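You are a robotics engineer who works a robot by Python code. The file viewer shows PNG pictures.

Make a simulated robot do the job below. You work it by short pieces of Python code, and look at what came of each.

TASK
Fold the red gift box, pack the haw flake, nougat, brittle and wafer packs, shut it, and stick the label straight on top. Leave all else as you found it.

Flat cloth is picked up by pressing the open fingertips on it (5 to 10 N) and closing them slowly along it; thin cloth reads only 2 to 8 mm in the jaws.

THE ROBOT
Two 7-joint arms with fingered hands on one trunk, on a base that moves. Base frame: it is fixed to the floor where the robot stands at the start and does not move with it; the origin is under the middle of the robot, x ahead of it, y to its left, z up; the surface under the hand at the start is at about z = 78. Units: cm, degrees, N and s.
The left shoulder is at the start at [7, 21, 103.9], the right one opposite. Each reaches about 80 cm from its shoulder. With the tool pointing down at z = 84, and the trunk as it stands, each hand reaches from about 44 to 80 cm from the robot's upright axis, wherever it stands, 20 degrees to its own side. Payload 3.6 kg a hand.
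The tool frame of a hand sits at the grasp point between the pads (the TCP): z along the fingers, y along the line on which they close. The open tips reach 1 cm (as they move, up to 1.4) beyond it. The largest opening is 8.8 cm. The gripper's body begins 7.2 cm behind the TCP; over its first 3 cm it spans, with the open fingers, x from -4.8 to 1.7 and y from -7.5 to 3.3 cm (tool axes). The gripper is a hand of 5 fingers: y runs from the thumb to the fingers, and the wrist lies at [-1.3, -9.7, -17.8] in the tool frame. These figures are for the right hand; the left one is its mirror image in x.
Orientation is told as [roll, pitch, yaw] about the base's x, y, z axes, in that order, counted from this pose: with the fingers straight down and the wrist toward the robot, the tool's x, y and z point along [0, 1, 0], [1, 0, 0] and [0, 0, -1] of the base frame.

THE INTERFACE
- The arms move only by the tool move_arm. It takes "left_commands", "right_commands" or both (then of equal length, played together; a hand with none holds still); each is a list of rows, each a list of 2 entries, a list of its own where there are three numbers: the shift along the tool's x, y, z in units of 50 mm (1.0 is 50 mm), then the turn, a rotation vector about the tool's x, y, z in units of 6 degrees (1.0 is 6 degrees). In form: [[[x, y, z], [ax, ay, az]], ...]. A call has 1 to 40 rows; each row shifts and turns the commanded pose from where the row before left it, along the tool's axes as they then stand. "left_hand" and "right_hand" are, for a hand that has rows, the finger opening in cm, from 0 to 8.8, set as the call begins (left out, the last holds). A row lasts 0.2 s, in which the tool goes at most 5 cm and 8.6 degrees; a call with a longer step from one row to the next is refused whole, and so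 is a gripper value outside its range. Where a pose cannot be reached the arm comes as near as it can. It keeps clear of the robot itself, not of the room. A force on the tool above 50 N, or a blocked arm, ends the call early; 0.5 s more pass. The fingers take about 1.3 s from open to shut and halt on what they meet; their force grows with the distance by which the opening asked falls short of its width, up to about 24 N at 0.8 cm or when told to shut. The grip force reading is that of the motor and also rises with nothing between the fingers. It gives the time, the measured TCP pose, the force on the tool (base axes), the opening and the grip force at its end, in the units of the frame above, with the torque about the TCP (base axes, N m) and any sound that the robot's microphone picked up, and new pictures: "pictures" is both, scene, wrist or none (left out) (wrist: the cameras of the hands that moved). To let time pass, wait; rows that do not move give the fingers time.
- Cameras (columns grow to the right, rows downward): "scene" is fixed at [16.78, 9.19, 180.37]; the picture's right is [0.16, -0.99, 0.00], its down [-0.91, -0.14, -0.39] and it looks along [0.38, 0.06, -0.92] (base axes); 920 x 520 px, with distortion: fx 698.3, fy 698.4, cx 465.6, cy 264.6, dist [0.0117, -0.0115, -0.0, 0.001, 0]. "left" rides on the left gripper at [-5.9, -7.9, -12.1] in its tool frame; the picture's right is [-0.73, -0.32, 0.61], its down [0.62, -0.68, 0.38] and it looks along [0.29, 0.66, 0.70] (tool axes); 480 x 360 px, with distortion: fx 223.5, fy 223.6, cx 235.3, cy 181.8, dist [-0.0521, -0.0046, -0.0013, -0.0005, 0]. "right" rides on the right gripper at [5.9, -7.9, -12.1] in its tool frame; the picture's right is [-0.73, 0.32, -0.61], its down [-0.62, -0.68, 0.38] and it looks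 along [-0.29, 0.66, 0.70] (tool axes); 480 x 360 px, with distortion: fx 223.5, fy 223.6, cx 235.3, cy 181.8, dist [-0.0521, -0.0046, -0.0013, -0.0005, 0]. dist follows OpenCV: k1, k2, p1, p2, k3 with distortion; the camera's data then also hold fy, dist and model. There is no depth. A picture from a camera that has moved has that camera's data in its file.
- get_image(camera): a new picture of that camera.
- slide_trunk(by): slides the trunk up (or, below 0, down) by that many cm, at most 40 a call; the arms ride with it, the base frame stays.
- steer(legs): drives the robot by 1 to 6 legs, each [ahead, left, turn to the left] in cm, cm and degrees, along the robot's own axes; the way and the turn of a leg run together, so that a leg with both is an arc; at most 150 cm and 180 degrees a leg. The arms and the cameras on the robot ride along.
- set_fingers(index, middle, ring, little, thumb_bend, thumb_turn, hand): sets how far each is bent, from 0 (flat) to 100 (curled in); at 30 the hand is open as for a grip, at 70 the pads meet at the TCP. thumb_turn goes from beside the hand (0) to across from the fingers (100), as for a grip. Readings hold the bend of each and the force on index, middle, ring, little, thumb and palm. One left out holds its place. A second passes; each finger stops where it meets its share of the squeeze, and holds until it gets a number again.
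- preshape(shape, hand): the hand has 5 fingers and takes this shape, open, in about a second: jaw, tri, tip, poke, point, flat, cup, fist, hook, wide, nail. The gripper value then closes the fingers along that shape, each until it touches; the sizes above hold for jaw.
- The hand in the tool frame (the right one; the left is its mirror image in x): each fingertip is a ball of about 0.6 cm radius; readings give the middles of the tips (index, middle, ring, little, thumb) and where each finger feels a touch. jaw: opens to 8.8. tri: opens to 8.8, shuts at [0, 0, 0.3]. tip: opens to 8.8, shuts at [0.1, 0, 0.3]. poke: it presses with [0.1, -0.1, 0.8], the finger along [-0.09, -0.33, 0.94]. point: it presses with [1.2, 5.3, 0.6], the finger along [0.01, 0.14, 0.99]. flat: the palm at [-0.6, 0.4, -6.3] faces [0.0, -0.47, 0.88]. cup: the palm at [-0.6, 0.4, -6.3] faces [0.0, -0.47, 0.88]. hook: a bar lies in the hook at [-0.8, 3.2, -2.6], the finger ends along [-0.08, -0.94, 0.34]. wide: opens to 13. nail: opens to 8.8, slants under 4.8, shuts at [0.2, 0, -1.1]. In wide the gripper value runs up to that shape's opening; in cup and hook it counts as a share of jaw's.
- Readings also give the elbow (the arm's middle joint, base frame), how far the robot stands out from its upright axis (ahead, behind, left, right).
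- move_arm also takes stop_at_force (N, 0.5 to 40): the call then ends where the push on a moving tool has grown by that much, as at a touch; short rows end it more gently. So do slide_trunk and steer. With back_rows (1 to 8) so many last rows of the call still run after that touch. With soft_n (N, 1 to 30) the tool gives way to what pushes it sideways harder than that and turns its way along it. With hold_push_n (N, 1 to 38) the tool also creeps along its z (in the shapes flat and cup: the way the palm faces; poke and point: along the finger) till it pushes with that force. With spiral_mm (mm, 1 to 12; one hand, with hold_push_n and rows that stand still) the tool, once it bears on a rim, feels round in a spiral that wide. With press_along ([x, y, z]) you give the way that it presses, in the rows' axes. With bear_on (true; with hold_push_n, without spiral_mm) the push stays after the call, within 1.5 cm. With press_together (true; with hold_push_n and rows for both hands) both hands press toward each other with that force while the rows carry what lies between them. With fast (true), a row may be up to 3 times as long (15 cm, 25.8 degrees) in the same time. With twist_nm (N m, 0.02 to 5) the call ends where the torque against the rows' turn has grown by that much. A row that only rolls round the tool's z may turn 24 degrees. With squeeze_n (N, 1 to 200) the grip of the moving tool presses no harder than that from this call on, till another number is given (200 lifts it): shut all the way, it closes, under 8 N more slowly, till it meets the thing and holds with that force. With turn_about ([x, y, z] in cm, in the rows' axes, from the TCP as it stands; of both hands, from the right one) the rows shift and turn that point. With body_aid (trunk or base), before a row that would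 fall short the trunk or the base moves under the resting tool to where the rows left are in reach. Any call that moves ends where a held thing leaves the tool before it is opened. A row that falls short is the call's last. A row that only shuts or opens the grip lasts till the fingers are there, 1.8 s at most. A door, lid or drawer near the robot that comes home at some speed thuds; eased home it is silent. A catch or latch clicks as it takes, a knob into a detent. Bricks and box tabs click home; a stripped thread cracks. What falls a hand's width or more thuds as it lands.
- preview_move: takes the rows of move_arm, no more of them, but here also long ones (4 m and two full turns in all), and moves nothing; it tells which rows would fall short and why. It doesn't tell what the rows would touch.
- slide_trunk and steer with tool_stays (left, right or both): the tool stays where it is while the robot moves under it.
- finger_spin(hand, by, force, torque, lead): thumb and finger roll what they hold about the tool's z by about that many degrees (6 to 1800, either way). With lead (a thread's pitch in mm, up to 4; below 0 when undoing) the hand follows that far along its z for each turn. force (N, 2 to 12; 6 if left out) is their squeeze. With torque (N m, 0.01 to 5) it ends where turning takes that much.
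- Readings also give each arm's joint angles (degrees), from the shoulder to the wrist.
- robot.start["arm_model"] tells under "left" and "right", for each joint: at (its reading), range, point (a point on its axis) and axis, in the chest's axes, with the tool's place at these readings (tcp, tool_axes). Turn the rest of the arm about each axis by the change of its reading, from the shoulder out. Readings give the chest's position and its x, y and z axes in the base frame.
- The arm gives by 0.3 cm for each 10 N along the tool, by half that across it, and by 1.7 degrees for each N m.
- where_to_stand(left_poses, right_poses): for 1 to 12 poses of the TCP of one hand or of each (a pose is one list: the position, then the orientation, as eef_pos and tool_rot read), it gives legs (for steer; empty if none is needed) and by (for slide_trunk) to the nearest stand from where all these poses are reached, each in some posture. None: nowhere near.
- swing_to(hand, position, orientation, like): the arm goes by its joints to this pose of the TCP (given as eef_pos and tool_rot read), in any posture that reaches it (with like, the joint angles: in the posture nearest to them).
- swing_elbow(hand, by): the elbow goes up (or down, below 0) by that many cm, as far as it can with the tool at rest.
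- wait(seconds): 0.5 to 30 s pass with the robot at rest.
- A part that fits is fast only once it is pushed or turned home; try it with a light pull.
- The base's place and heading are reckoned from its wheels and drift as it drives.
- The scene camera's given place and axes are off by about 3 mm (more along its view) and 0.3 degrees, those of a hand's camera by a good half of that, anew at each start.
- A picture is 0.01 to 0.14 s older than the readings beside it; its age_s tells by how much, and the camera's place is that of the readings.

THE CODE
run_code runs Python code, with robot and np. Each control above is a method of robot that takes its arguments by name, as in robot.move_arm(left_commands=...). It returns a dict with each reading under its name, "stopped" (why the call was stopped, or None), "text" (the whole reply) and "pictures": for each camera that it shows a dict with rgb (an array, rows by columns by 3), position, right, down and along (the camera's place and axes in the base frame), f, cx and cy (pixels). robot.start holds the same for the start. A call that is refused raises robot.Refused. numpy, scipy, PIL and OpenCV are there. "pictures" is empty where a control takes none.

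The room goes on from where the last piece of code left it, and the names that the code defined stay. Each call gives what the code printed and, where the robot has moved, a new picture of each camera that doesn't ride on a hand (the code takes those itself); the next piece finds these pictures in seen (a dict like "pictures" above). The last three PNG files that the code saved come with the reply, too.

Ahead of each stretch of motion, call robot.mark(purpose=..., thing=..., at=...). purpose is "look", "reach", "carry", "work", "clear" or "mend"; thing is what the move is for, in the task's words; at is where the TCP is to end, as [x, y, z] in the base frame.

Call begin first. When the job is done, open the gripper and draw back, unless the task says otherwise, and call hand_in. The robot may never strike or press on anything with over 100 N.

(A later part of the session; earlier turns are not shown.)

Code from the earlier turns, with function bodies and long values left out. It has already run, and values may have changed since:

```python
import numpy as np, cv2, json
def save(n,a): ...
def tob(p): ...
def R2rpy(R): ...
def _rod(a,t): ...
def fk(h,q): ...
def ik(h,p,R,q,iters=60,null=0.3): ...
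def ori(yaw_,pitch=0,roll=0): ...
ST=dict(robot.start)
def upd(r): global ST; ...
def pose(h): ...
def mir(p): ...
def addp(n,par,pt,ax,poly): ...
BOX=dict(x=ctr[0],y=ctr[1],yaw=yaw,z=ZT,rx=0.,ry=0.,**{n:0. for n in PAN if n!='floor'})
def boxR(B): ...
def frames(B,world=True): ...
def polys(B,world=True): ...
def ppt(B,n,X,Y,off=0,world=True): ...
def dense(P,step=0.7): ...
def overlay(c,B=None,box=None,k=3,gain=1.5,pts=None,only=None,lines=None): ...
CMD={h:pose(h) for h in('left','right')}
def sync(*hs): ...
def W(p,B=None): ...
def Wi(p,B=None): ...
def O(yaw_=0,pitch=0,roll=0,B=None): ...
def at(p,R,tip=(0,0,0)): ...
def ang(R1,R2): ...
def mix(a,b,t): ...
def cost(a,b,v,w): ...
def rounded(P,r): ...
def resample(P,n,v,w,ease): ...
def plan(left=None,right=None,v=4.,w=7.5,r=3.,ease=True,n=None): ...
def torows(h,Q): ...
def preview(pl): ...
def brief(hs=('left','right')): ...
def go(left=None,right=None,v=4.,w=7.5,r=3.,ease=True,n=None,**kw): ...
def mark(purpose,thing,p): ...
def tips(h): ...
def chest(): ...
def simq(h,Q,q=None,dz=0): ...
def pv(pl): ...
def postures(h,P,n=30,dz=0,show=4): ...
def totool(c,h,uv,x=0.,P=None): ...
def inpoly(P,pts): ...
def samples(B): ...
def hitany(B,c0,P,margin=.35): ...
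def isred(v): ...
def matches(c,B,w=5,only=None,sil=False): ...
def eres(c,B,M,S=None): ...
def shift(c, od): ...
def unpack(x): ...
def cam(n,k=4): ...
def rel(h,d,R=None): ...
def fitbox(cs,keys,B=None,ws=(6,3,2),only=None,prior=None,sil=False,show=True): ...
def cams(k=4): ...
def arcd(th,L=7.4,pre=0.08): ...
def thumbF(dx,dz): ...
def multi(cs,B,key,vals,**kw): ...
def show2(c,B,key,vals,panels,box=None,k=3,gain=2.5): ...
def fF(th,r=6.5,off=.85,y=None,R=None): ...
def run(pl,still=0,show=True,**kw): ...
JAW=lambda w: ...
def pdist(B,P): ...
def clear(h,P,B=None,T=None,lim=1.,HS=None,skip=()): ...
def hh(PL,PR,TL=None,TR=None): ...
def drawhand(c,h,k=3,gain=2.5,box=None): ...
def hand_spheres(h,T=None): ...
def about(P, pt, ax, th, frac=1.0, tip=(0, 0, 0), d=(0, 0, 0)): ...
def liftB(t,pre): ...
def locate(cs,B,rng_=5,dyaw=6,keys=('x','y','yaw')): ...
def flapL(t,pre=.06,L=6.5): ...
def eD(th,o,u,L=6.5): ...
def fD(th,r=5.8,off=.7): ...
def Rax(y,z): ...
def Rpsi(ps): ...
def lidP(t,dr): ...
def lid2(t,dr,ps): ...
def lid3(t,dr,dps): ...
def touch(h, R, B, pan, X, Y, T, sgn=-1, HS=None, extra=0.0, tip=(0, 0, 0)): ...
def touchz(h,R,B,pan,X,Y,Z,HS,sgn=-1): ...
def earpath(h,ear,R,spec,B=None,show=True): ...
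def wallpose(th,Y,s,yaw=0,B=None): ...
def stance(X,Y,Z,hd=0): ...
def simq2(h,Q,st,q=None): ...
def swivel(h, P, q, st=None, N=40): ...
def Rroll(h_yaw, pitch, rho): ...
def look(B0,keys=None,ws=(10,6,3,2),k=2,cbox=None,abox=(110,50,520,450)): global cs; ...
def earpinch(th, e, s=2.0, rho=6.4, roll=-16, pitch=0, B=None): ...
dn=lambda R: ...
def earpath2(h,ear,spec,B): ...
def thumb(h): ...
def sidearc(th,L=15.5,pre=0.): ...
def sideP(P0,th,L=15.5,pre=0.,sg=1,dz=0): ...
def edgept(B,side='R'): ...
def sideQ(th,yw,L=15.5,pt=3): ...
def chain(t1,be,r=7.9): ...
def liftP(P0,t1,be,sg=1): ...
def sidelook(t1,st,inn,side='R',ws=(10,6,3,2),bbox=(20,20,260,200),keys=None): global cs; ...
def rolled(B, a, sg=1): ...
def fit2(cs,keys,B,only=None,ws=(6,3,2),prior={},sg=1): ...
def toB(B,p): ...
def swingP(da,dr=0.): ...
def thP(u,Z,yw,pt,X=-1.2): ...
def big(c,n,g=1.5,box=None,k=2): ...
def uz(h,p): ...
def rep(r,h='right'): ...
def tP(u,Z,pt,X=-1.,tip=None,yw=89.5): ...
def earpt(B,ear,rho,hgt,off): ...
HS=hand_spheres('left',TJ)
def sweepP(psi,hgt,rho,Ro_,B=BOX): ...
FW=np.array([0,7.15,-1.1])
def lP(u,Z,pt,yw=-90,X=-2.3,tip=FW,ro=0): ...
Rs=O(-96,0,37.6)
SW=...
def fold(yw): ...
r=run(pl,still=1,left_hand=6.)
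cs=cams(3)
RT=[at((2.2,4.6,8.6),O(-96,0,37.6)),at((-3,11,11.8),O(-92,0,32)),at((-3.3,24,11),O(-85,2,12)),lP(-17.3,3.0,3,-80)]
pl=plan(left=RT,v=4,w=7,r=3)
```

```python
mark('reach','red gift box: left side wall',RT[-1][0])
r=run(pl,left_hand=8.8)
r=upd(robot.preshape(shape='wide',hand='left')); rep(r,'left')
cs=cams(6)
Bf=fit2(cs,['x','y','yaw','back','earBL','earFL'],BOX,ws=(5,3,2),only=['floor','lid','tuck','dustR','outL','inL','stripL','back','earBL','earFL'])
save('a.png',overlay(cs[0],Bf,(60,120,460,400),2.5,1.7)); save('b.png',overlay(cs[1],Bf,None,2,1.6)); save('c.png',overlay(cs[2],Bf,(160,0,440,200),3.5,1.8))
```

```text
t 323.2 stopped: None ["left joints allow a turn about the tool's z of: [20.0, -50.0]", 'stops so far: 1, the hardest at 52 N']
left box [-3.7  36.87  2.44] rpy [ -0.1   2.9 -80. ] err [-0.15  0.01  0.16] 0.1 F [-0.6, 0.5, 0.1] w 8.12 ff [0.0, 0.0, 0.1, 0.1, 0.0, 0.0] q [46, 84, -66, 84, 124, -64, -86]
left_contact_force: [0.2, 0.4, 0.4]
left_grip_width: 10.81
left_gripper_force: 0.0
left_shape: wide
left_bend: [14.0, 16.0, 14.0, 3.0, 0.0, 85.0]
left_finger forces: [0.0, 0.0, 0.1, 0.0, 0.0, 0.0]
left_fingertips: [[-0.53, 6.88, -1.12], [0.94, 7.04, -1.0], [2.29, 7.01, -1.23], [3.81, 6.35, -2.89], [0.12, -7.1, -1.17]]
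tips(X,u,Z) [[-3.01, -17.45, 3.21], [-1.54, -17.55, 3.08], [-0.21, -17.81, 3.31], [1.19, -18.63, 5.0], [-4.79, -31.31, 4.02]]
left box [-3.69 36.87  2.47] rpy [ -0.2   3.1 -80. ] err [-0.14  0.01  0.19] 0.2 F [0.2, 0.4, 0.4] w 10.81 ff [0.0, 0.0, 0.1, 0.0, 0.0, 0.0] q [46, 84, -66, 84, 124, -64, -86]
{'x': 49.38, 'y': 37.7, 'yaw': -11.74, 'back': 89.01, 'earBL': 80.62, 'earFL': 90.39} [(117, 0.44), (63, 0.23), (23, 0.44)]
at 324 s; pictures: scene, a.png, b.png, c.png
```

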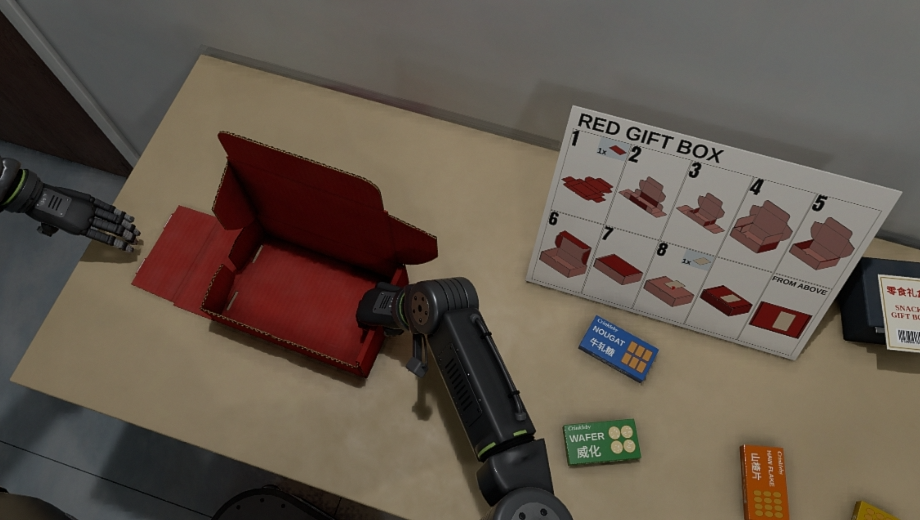

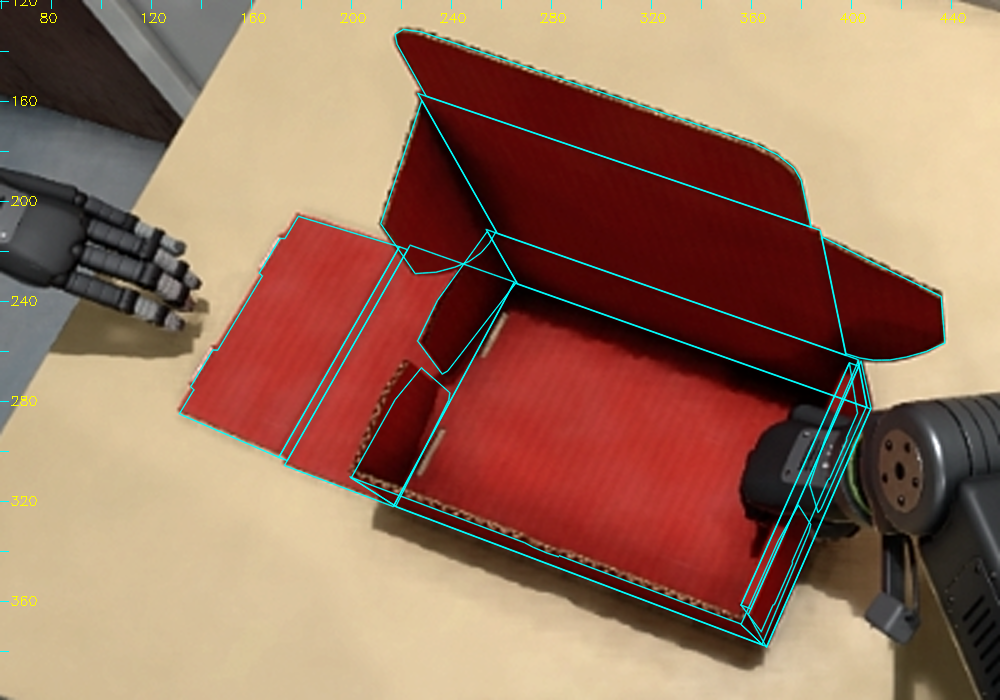

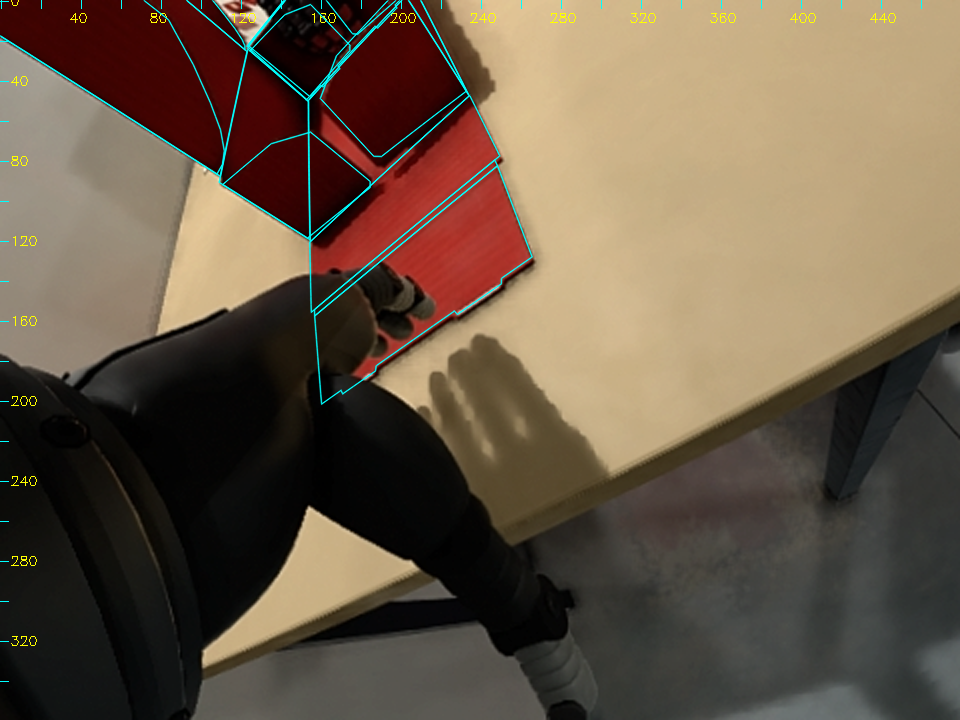

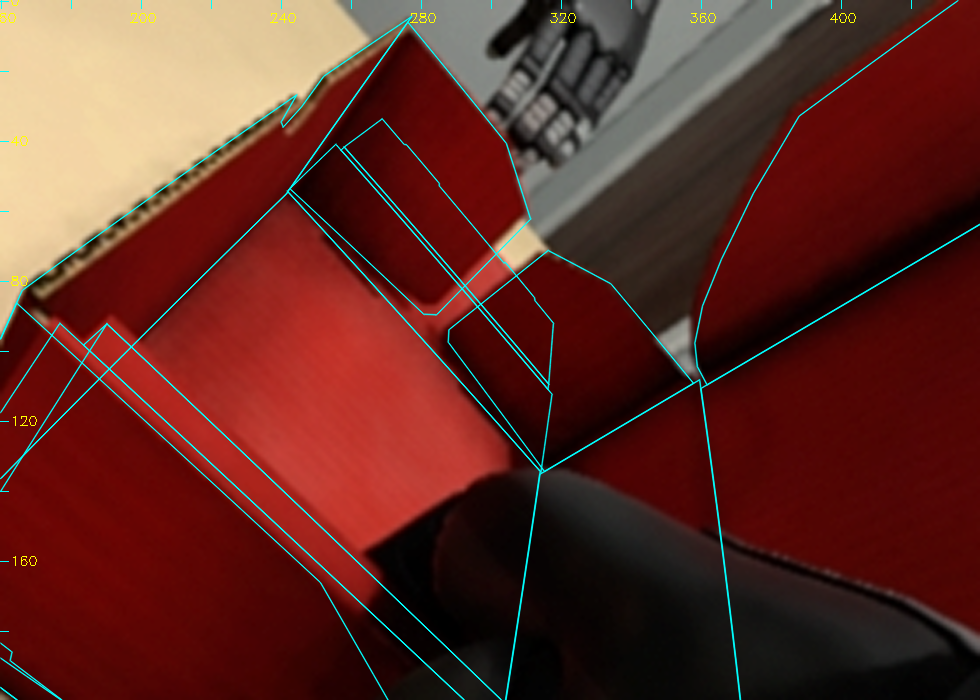

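```python
BOX.update(x=49.44,y=37.69,yaw=-11.65,earBL=81,earFL=83)
brief(('right',))
FW=np.array([0,7.,-1.05])
PR0=CMD['right']; PRt=about(PR0,(0,-12.6,.35),(1,0,0),4.5)
PL=lP(-16.7,.85,3,-80)
mark('reach','red gift box: left side wall',PL[0])
r=go(left=[PL],right=[PRt],n=4,still=1); rep(r,'left')
cs=cams(4)
Bt=fit2(cs,['roll'],{**BOX,'roll':3.},ws=(10,6,3),only=['floor','lid','tuck','dustR','back','front','outL','inL'],sg=-1,prior={'roll':5})
big(cs[1],'a.png',1.5,(100,0,340,240),4); big(cs[0],'b.png',1.7,(90,180,290,340),5)
```

```text
right box [ -0.72 -12.26   1.93] rpy [-0.5 -0.3 89.8] err [ 0.13  0.01 -0.47] 0.6 F [-0.1, -2.5, 20.6] w 1.11 ff [12.3, 6.6, 1.4, 1.3, 24.3, 0.0] q [67, 29, -80, 81, 100, -61, -56]
t 326.4 stopped: None ["left joints allow a turn about the tool's z of: [30.0, -40.0]", "right joints allow a turn about the tool's z of: [200.0, -50.0]", 'stops so far: 1, the hardest at 52 N']
left box [-3.62 36.17  0.38] rpy [ -0.2   3.1 -80. ] err [-0.09 -0.1   0.25] 0.2 F [1.1, -0.9, 0.0] w 12.99 ff [0.0, 0.0, 0.0, 0.0, 0.0, 0.1] q [44, 82, -66, 83, 124, -61, -87]
right box [ -0.79 -12.23   2.04] rpy [-0.5 -4.9 89.9] err [ 0.11  0.2  -0.38] 0.7 F [-0.2, -0.4, 19.9] w 1.11 ff [13.0, 7.3, 1.8, 2.5, 24.6, 0.1] q [64, 30, -78, 80, 104, -60, -60]
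left_contact_force: [1.1, -0.9, 0.0]
left_grip_width: 12.99
left_gripper_force: 0.0
left_shape: wide
left_bend: [13.0, 15.0, 12.0, 0.0, 0.0, 100.0]
left_finger forces: [0.0, 0.0, 0.0, 0.0, 0.0, 0.1]
left_fingertips: [[-0.48, 7.04, -1.21], [0.89, 7.05, -1.23], [2.27, 7.16, -1.4], [3.88, 6.6, -3.31], [-0.01, -7.09, -1.36]]
tips(X,u,Z) [[-2.85, -16.6, 1.21], [-1.5, -16.83, 1.22], [-0.12, -16.96, 1.38], [1.39, -17.69, 3.31], [-4.85, -30.57, 2.12]]
left box [-3.62 36.17  0.38] rpy [ -0.2   3.1 -80. ] err [-0.09 -0.1   0.25] 0.2 F [1.1, -0.9, 0.0] w 12.99 ff [0.0, 0.0, 0.0, 0.0, 0.0, 0.1] q [44, 82, -66, 83, 124, -61, -87]
{'roll': -0.13} [(115, 0.41), (49, 0.56), (19, 1.27)]
at 326 s; pictures: scene, a.png, b.png
```

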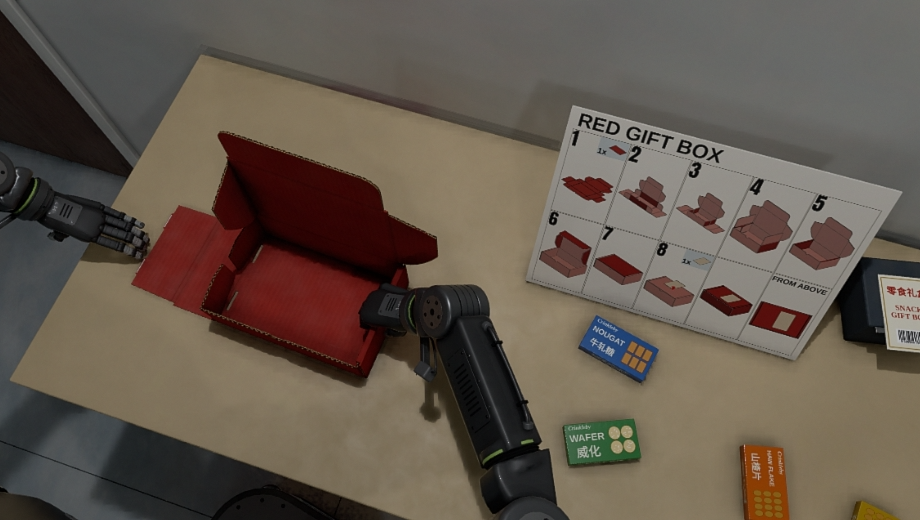

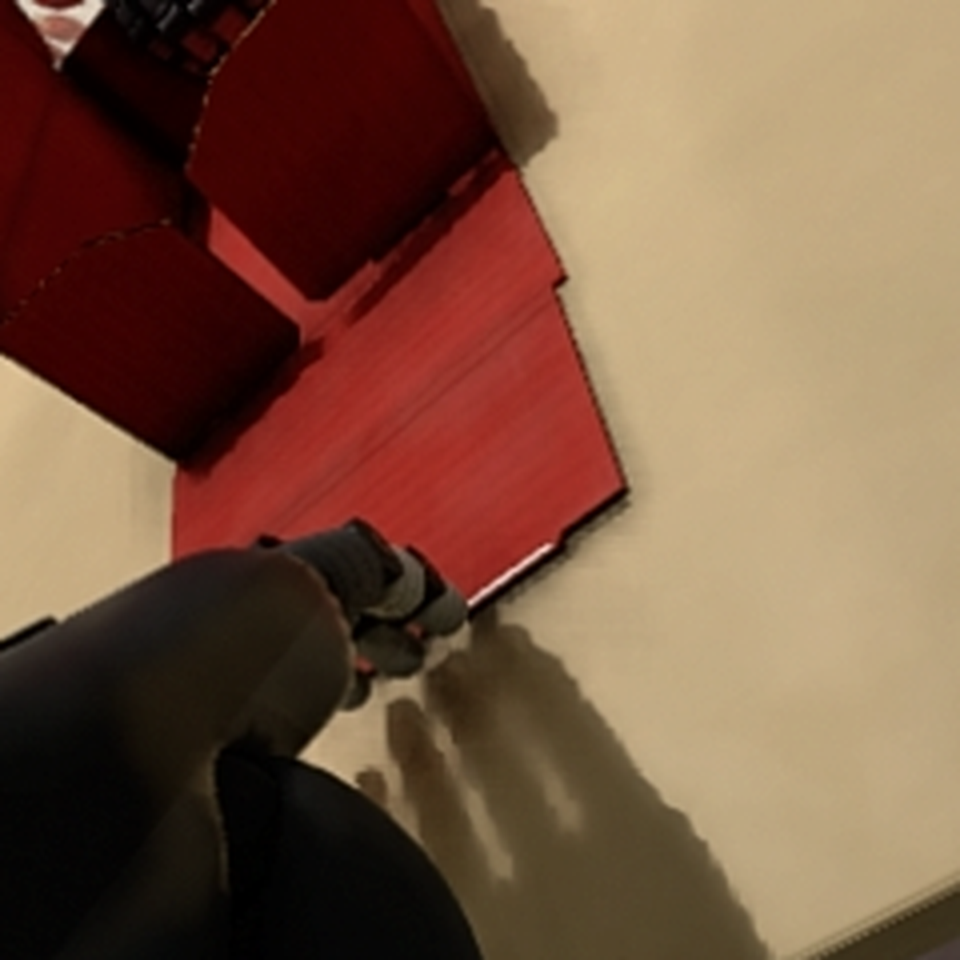

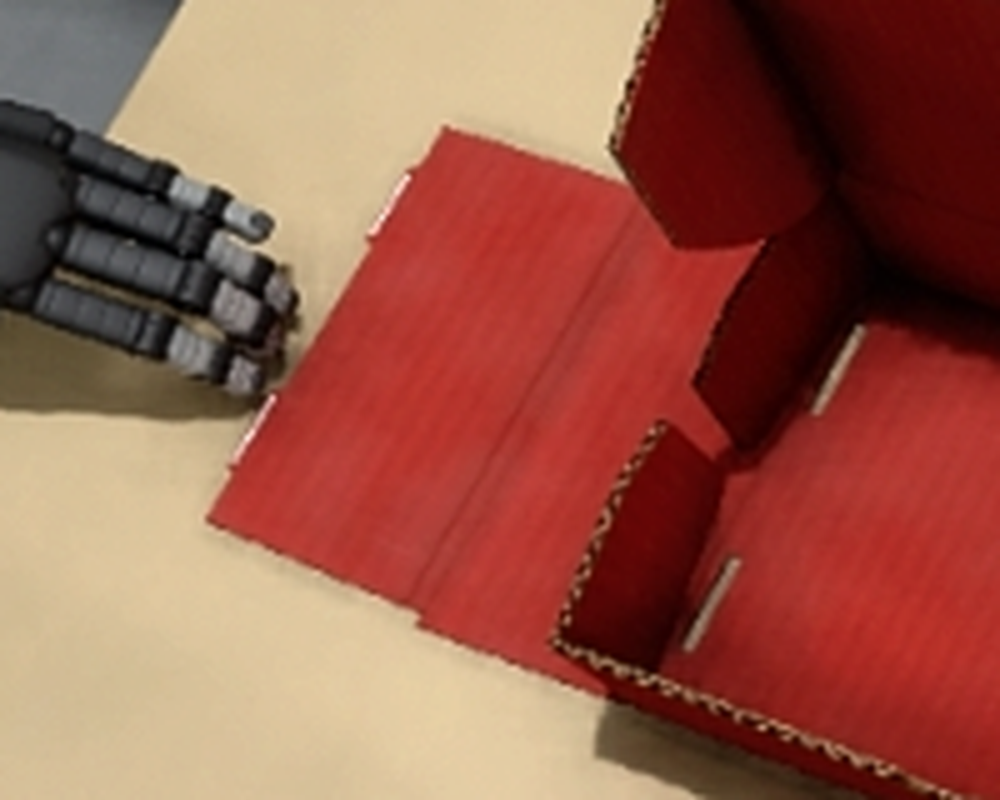

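```python
FW=np.array([0,7.05,-1.22])
PRt=about(CMD['right'],(0,-12.25,2.3),(1,0,0),12.)
PL=lP(-16.75,.62,3,-80)
mark('reach','red gift box: left side wall',PL[0])
r=go(left=[PL],right=[PRt],n=4,still=1); rep(r,'right'); print([uz('left',t).tolist() for t in ST['left_fingertips']],ST['right_torque'])
cs=cams(4)
Bt=fit2(cs,['roll'],{**BOX,'roll':2.},ws=(10,6,3),only=['floor','lid','tuck','dustR','back','front','outL','inL'],sg=-1,prior={'roll':5})
big(cs[1],'a.png',1.5,(100,0,340,240),4); big(cs[0],'b.png',1.7,(90,180,290,340),5); big(cs[2],'c.png',1.7)
```

```text
t 328.1 stopped: None ["left joints allow a turn about the tool's z of: [30.0, -40.0]", "right joints allow a turn about the tool's z of: [40.0, -40.0]", 'stops so far: 1, the hardest at 52 N']
left box [-3.56 36.29  0.18] rpy [ -0.2   3.1 -80. ] err [-0.02 -0.05  0.28] 0.2 F [-1.0, 0.5, 0.8] w 12.99 ff [0.0, 0.0, 0.0, 0.1, 0.1, 0.0] q [44, 82, -66, 83, 124, -61, -88]
right box [ -0.76 -12.6    1.9 ] rpy [ -0.8 -16.5  90.1] err [ 0.06 -0.15 -0.48] 0.8 F [-0.5, -1.5, 17.6] w 1.11 ff [12.1, 6.7, 1.5, 5.0, 25.1, 0.1] q [58, 31, -70, 77, 113, -60, -72]
right_contact_force: [-0.5, -1.5, 17.6]
right_grip_width: 1.11
right_gripper_force: 23.6
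right_shape: jaw
right_bend: [67.0, 67.0, 66.0, 66.0, 65.0, 100.0]
right_finger forces: [12.1, 6.7, 1.5, 5.0, 25.1, 0.1]
right_fingertips: [[0.59, 1.08, 0.32], [-0.88, 1.04, 0.23], [-2.34, 1.2, -0.13], [-3.59, 1.2, -0.96], [0.07, -0.48, 0.01]]
right_touch: [[0.61, 0.68, 0.2], [-0.91, 0.75, 0.2], [-2.27, 0.74, -0.12], [-4.1, 1.4, -5.29], [0.11, -0.24, -0.07]]
tips(X,u,Z) [[-1.35, 1.02, 1.89], [0.12, 0.96, 1.98], [1.58, 1.0, 2.39], [2.81, 0.76, 3.21], [-0.83, -0.56, 1.75]]
right box [ -0.76 -12.6    1.9 ] rpy [ -0.8 -16.5  90.1] err [ 0.06 -0.15 -0.48] 0.8 F [-0.5, -1.5, 17.6] w 1.11 ff [12.1, 6.7, 1.5, 5.0, 25.1, 0.1] q [58, 31, -70, 77, 113, -60, -72]
[[-2.85, -16.7, 1.08], [-1.44, -16.95, 1.02], [-0.06, -17.07, 1.18], [1.45, -17.8, 3.11], [-4.79, -30.69, 1.92]] [-0.13, -0.04, 0.22]
{'roll': 7.94} [(78, 1.36), (34, 0.88), (14, 1.02)]
at 328 s; pictures: scene, a.png, b.png, c.png
```

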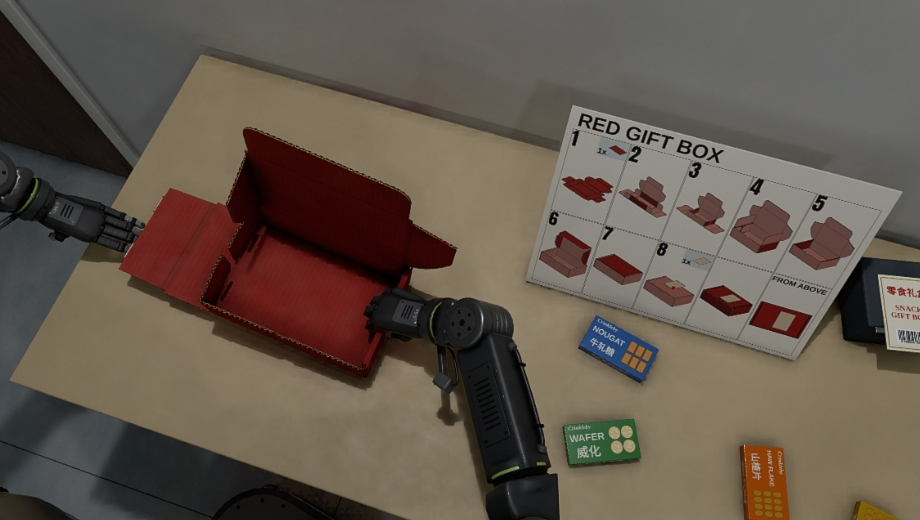

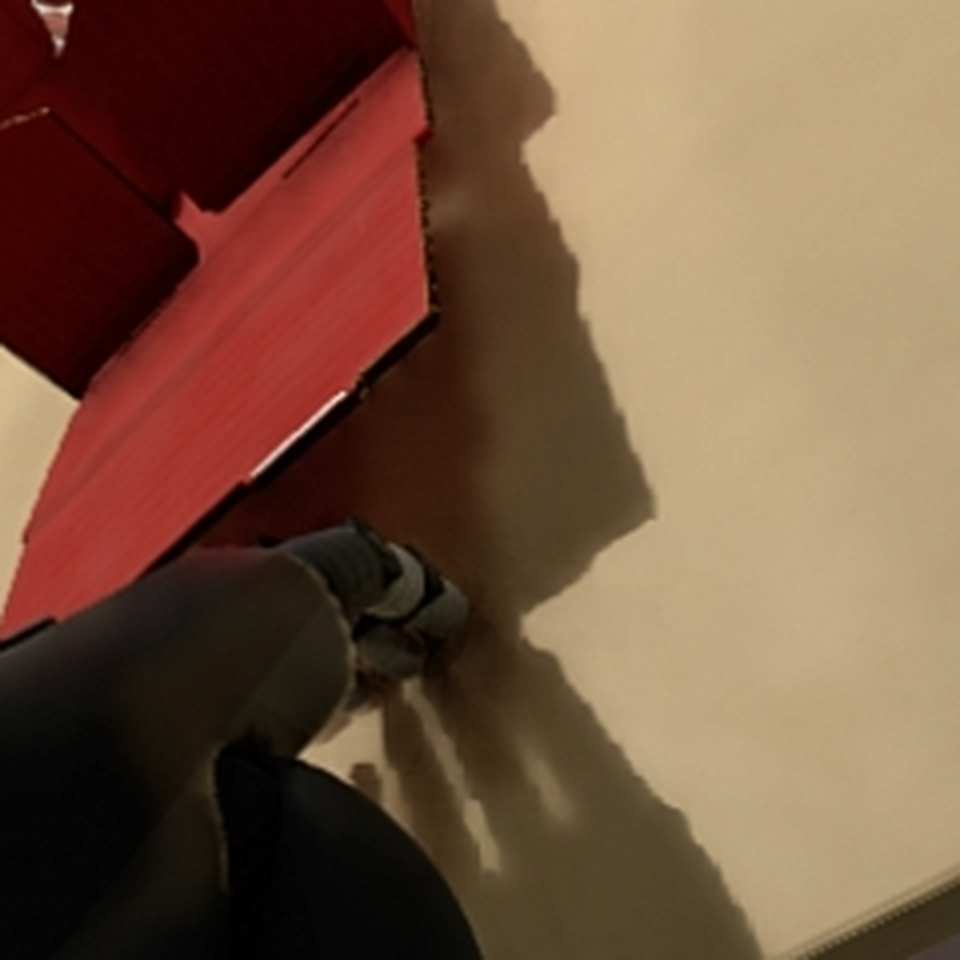

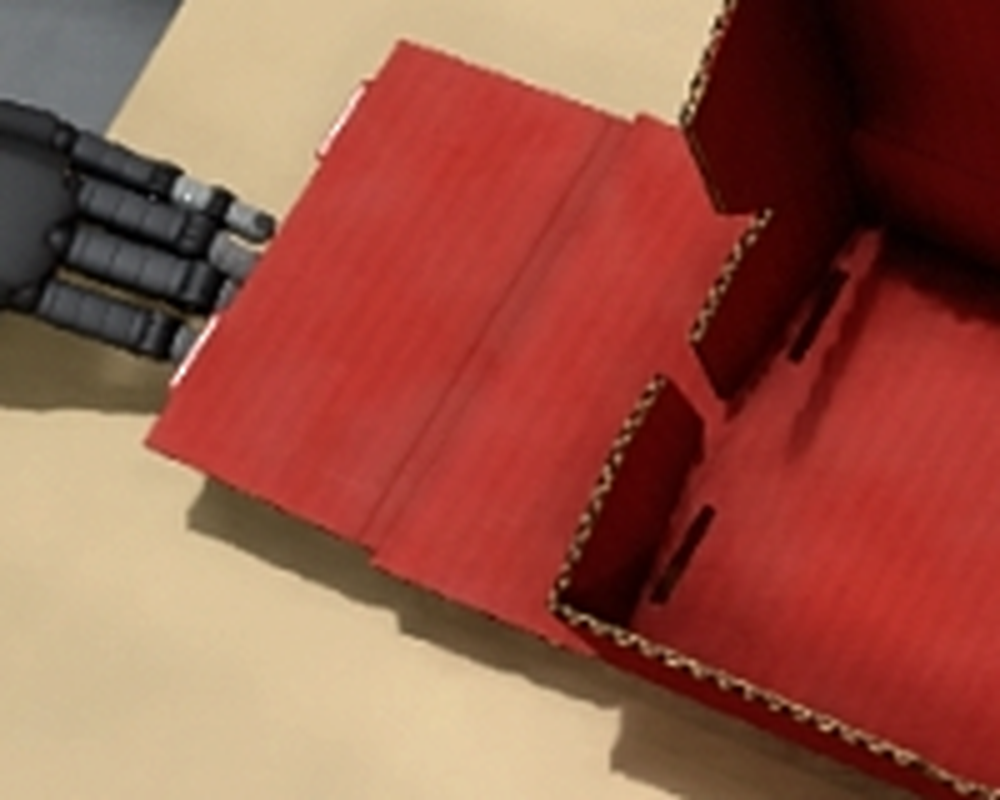

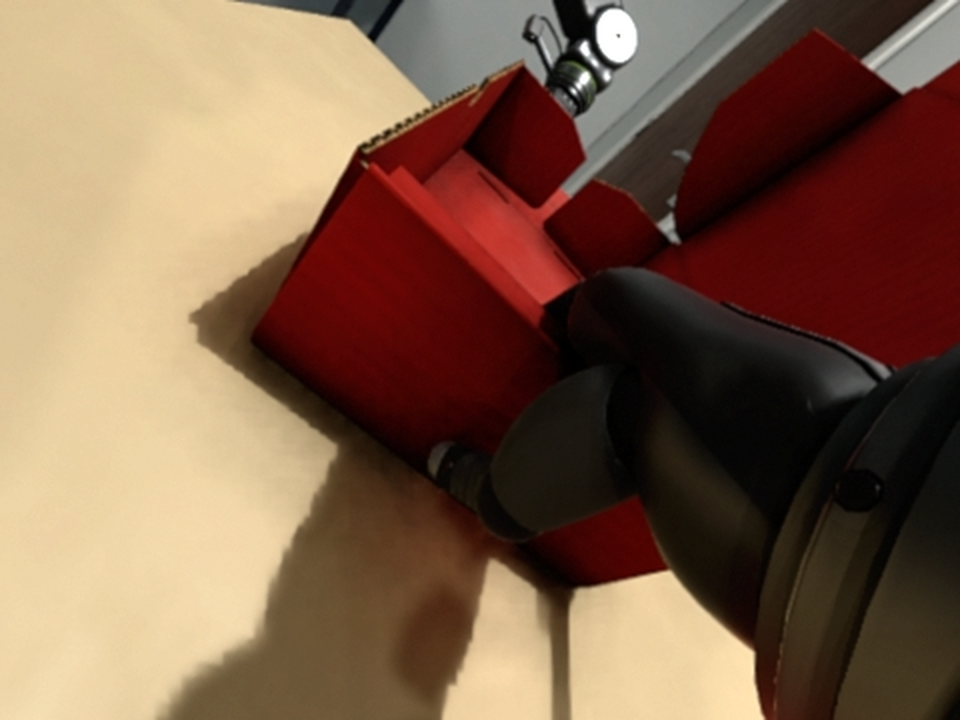

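```python
def arcL(th,R=13.4,pt=None,yw=-80): return lP(-R*np.cos(np.radians(th)),.3+R*np.sin(np.radians(th)),3-th/8 if pt is None else pt,yw)
QL=[lP(-15.6,1.1,3,-80),lP(-14.2,1.9,2.5,-80),arcL(10.5),arcL(13),arcL(16),arcL(19),arcL(22),arcL(24)]
Pc=CMD['right']
QR=[Pc,Pc]+[about(Pc,(0,-12.25,2.3),(1,0,0),-a) for a in(3,8.5,14,19,23,25)]
mark('work','red gift box: left side wall',QL[-1][0])
r=run({'left':QL,'right':QR},still=2); rep(r,'right'); print(ST['left_finger forces'],ST.get('left_touch'),ST['left_mean force'],ST['right_torque'])
cs=cams(4)
Bt=fit2(cs,['x','y','yaw','roll','back'],{**BOX,'roll':.5,'outL':30},ws=(10,6,3,2),only=['floor','lid','tuck','dustR','back','front'],sg=-1,prior={'roll':5})
Bt2=fit2(cs,['outL','stripL'],{**Bt,'outL':24,'stripL':12},ws=(14,8,4,2),only=['outL','inL'],sg=-1)
save('a.png',overlay(cs[0],Bt2,(60,120,460,400),2.5,1.7)); save('b.png',overlay(cs[1],Bt2,None,2,1.6))
```

```text
t 330.6 stopped: None ["left joints allow a turn about the tool's z of: [30.0, -40.0]", "right joints allow a turn about the tool's z of: [170.0, -50.0]", 'stops so far: 1, the hardest at 52 N']
left box [-3.56 31.87  4.81] rpy [  0.    0.2 -79.9] err [0.   0.09 0.16] 0.2 F [0.1, 0.1, -1.2] w 12.94 ff [0.0, 1.2, 0.0, 0.1, 0.0, 0.0] q [46, 85, -63, 94, 123, -61, -78]
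right box [ -0.75 -12.17   2.03] rpy [-0.4  7.7 90.1] err [ 0.15  0.22 -0.43] 0.9 F [-2.1, -0.6, 16.8] w 1.06 ff [14.6, 7.6, 1.4, 0.0, 23.0, 0.1] q [70, 26, -84, 82, 94, -64, -49]
right_contact_force: [-2.1, -0.6, 16.8]
right_mean force: [-0.88, -0.95, 17.06]
right_grip_width: 1.06
right_gripper_force: 24.2
right_shape: jaw
right_bend: [69.0, 68.0, 67.0, 69.0, 65.0, 100.0]
right_finger forces: [14.6, 7.6, 1.4, 0.0, 23.0, 0.1]
right_fingertips: [[0.53, 0.87, 0.2], [-0.88, 1.04, 0.23], [-2.31, 1.04, 0.02], [-3.58, 0.93, -1.05], [0.13, -0.77, 0.07]]
right_touch: [[0.52, 0.56, 0.29], [-0.96, 0.59, 0.39], [-2.29, 0.48, 0.11], -, [0.03, -0.38, -0.1]]
tips(X,u,Z) [[-1.28, 1.16, 1.71], [0.13, 1.33, 1.67], [1.56, 1.36, 1.88], [2.82, 1.4, 2.97], [-0.88, -0.44, 2.06]]
right box [ -0.75 -12.17   2.03] rpy [-0.4  7.7 90.1] err [ 0.15  0.22 -0.43] 0.9 F [-2.1, -0.6, 16.8] w 1.06 ff [14.6, 7.6, 1.4, 0.0, 23.0, 0.1] q [70, 26, -84, 82, 94, -64, -49]
[0.0, 1.2, 0.0, 0.1, 0.0, 0.0] [None, [0.82, 6.84, -5.34], None, None, None] [0.12, -0.02, -1.25] [0.34, 0.0, 0.07]
{'x': 49.87, 'y': 37.26, 'yaw': -12.59, 'roll': 6.21, 'back': 90.14} [(61, 0.51), (34, 0.35), (14, 0.14)]
{'outL': 14.2, 'stripL': 11.44} [(20, 1.03), (0, 0), (0, 0)]
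at 331 s; pictures: scene, a.png, b.png
```

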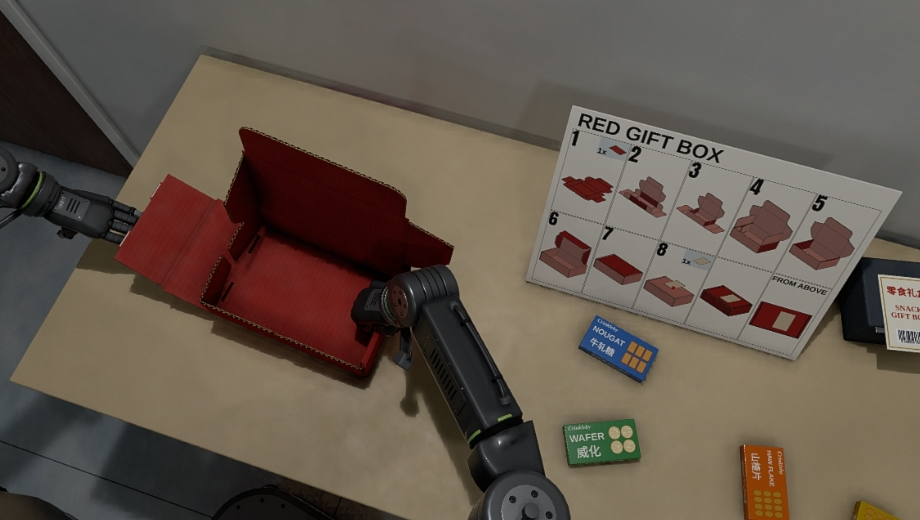

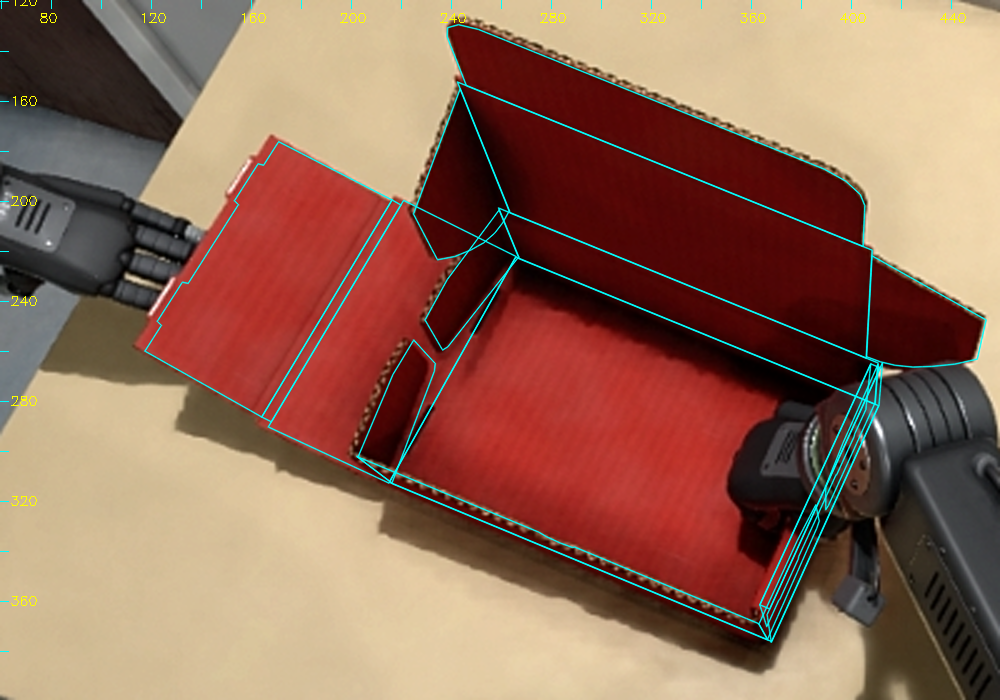

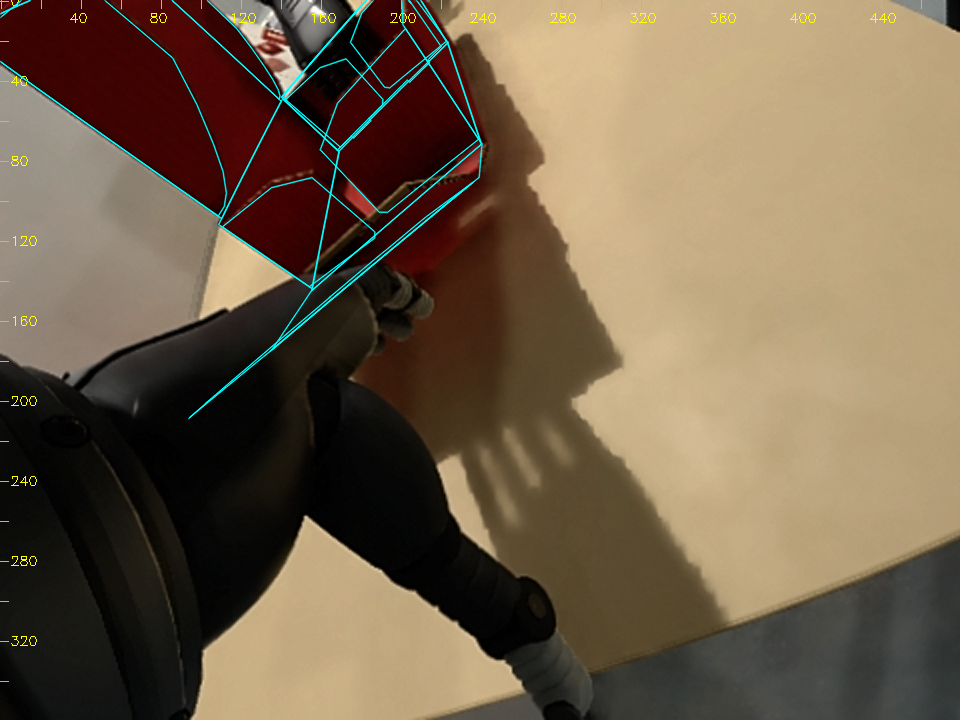

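```python
WL=[lP(-10,6.2,0,-80),lP(-7.6,7.3,0,-80),lP(-5.3,9.4,-2,-80),lP(-3.5,11.5,-5,-80)]
mark('work','red gift box: left side wall',WL[-1][0])
r=go(left=WL,v=1.4,r=1.5,still=2); rep(r,'left'); print(ST['right_torque'])
cs=cams(4)
Bt=fit2(cs,['x','y','yaw','roll','back'],{**BOX,'roll':1.,'outL':70},ws=(14,8,4,2),only=['floor','lid','tuck','dustR','back','front'],sg=-1,prior={'roll':5})
Bt2=fit2(cs,['outL','stripL'],{**Bt,'outL':68,'stripL':15},ws=(14,8,4,2),only=['outL','inL'],sg=-1)
save('a.png',overlay(cs[0],Bt2,(100,120,460,400),2.7,1.7)); save('b.png',overlay(cs[1],Bt2,None,2,1.6)); save('c.png',overlay(cs[2],Bt2,(160,0,440,200),3.5,1.8))
```

```text
t 333.4 stopped: None ["left joints allow a turn about the tool's z of: [30.0, -100.0]", 'stops so far: 1, the hardest at 52 N']
left box [-3.6  22.89  9.9 ] rpy [ -0.2  -4.8 -79.8] err [-0.08 -0.02  0.12] 0.3 F [0.3, 1.3, -0.6] w 13.01 ff [0.0, 1.2, 0.0, 0.0, 0.1, 0.1] q [50, 82, -59, 106, 119, -58, -62]
left_contact_force: [0.3, 1.3, -0.6]
left_mean force: [-0.15, 0.94, -0.65]
left_grip_width: 13.01
left_gripper_force: 0.1
left_shape: wide
left_bend: [13.0, 15.0, 12.0, 0.0, 0.0, 100.0]
left_finger forces: [0.0, 1.2, 0.0, 0.0, 0.1, 0.1]
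left_fingertips: [[-0.54, 7.04, -1.28], [0.89, 7.05, -1.23], [2.27, 7.16, -1.4], [3.95, 6.62, -3.18], [-0.01, -7.09, -1.36]]
left_touch: [-, [0.79, 8.0, -2.57], -, -, -]
tips(X,u,Z) [[-2.91, -3.49, 11.76], [-1.5, -3.73, 11.71], [-0.12, -3.88, 11.88], [1.42, -4.85, 13.61], [-4.87, -17.45, 10.66]]
left box [-3.6  22.89  9.9 ] rpy [ -0.2  -4.8 -79.8] err [-0.08 -0.02  0.12] 0.3 F [0.3, 1.3, -0.6] w 13.01 ff [0.0, 1.2, 0.0, 0.0, 0.1, 0.1] q [50, 82, -59, 106, 119, -58, -62]
[0.17, 0.01, 0.05]
{'x': 50.03, 'y': 37.26, 'yaw': -12.77, 'roll': 5.15, 'back': 89.74} [(64, 0.46), (61, 0.25), (14, 0.2)]
{'outL': 53.26, 'stripL': 32.74} [(37, 0.37), (1, 1.13), (1, 0.95)]
at 333 s; pictures: scene, a.png, b.png, c.png
```

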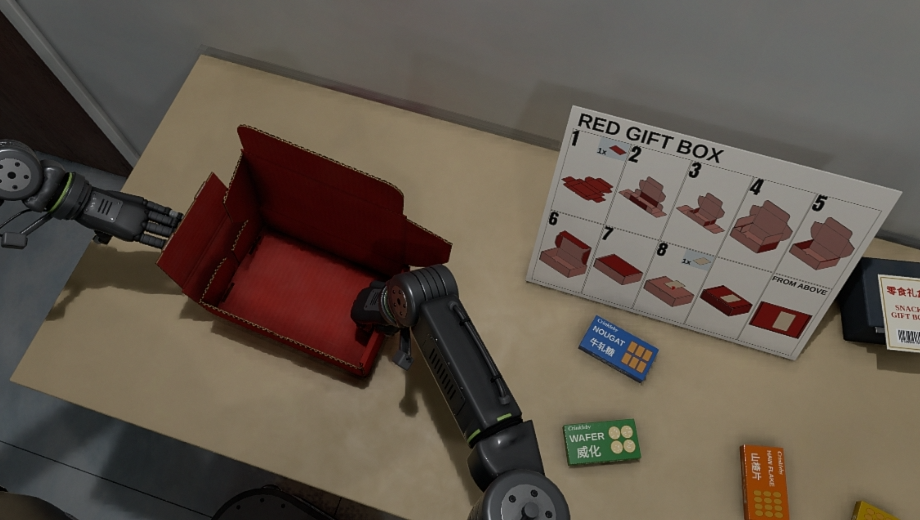

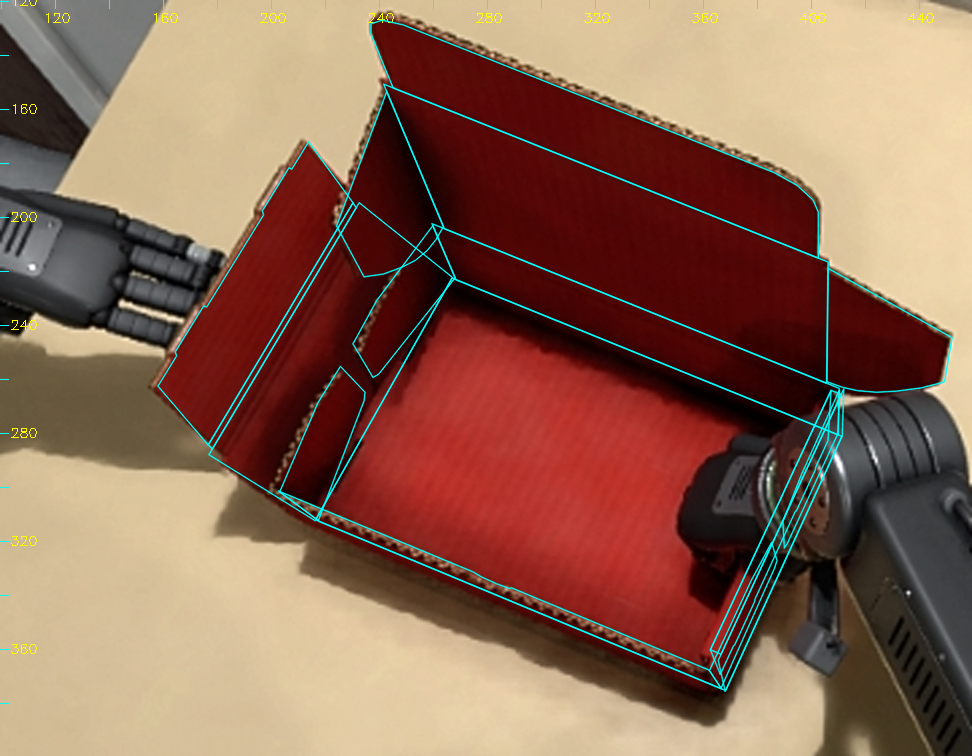

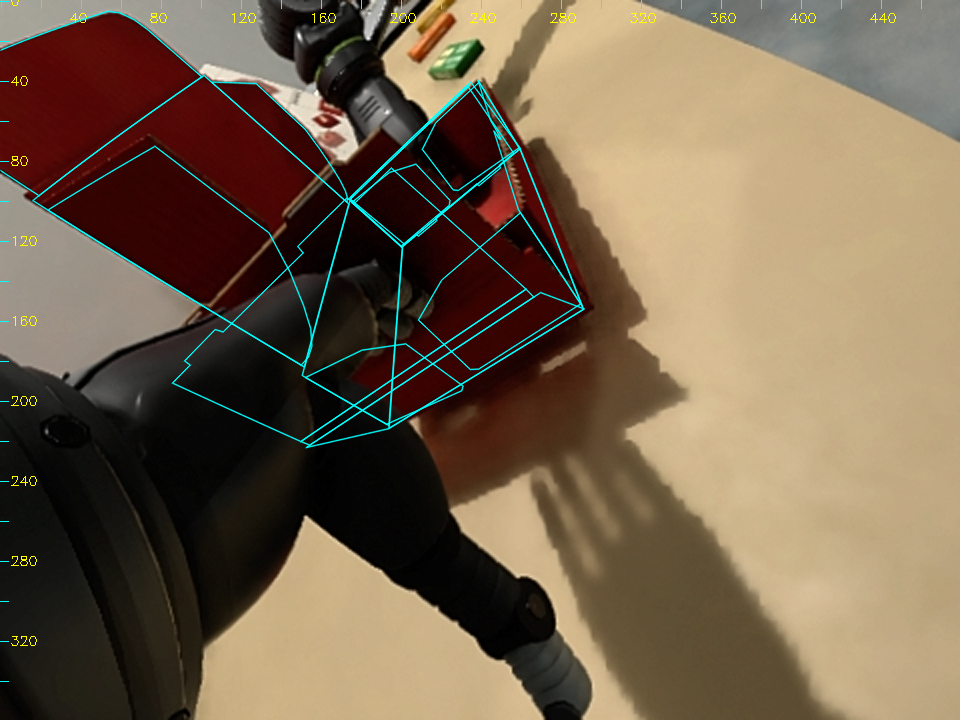

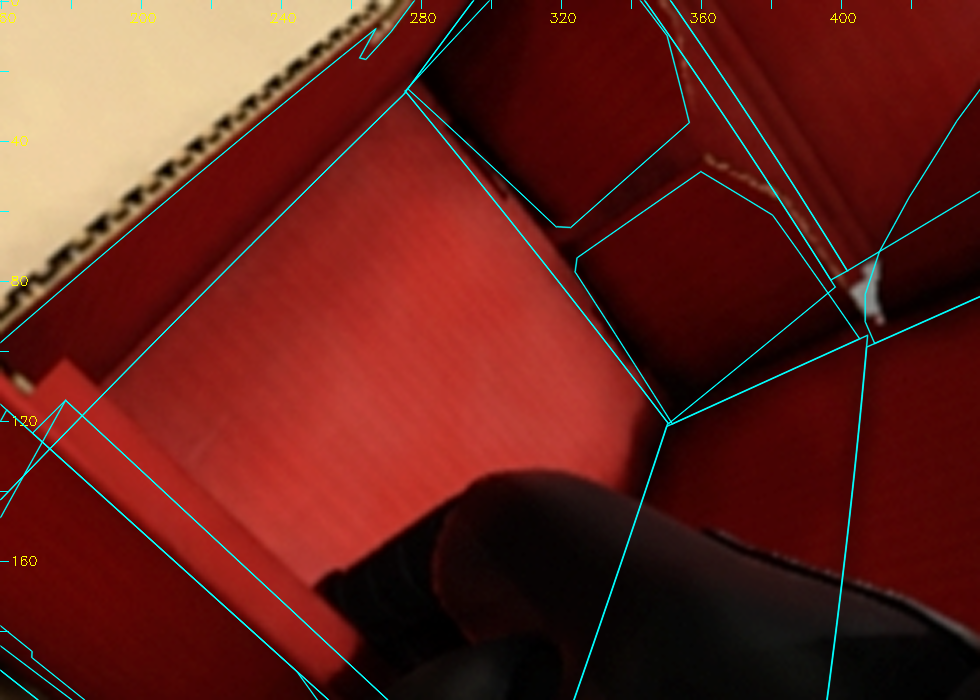

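```python
cs=cams(8)
def score(cs,B,only=None):
    s=0
    for c in cs:
        M=matches(c,B,2,only,True)
        if len(M[0]): s+=np.sum(np.exp(-eres(c,B,M)**2/2))
    return s
import io,contextlib
res=[]
for ro in(4,6,8):
  for yw in(-11.6,-13):
    with contextlib.redirect_stdout(io.StringIO()):
        b=fit2(cs,['x','y','yaw','roll','back','ry'],{**BOX,'roll':ro,'yaw':yw,'outL':60,'stripL':20},ws=(6,4,2),only=['floor','lid','tuck','dustR','back','outR'],sg=-1,prior={'roll':5,'ry':2,'yaw':3})
    res.append((score(cs,b,['floor','lid','tuck','dustR','back','outR']),b)); print(round(res[-1][0]),{k:round(float(b[k]),2) for k in['x','y','yaw','roll','back','ry']})
Bt=max(res,key=lambda a:a[0])[1]; res=[]
for o in(50,56,62,68,74):
  for s in(5,15,25,35):
    with contextlib.redirect_stdout(io.StringIO()):
        b=fit2(cs,['outL','stripL'],{**Bt,'outL':o,'stripL':s},ws=(5,3,2),only=['outL','inL'],sg=-1)
    res.append((score(cs,b,['outL','inL']),b))
res.sort(key=lambda a:-a[0]); print([(round(s),round(b['outL'],1),round(b['stripL'],1)) for s,b in res[:6]]); Bt2=res[0][1]
save('a.png',overlay(cs[0],Bt2,(100,120,460,400),2.7,1.7)); save('b.png',overlay(cs[1],Bt2,(0,0,340,260),3,2.2)); save('c.png',overlay(cs[2],Bt2,None,2,1.8))
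```

```text
113 {'x': 49.67, 'y': 37.57, 'yaw': -12.67, 'roll': 5.65, 'back': 89.0, 'ry': 0.18}
109 {'x': 49.63, 'y': 37.56, 'yaw': -12.67, 'roll': 5.6, 'back': 88.65, 'ry': -0.02}
115 {'x': 49.54, 'y': 37.55, 'yaw': -12.7, 'roll': 5.51, 'back': 87.78, 'ry': -0.57}
113 {'x': 49.68, 'y': 37.57, 'yaw': -12.68, 'roll': 5.65, 'back': 89.01, 'ry': 0.19}
117 {'x': 49.53, 'y': 37.55, 'yaw': -12.72, 'roll': 5.51, 'back': 87.69, 'ry': -0.62}
114 {'x': 49.55, 'y': 37.55, 'yaw': -12.69, 'roll': 5.52, 'back': 87.91, 'ry': -0.49}
[(32, np.float64(73.4), np.float64(-0.3)), (32, np.float64(73.3), np.float64(-0.3)), (32, np.float64(74.0), np.float64(-1.5)), (31, np.float64(73.8), np.float64(-1.2)), (31, np.float64(73.8), np.float64(-1.0)), (31, np.float64(73.6), np.float64(-0.7))]
at 333 s; pictures: a.png, b.png, c.png
```

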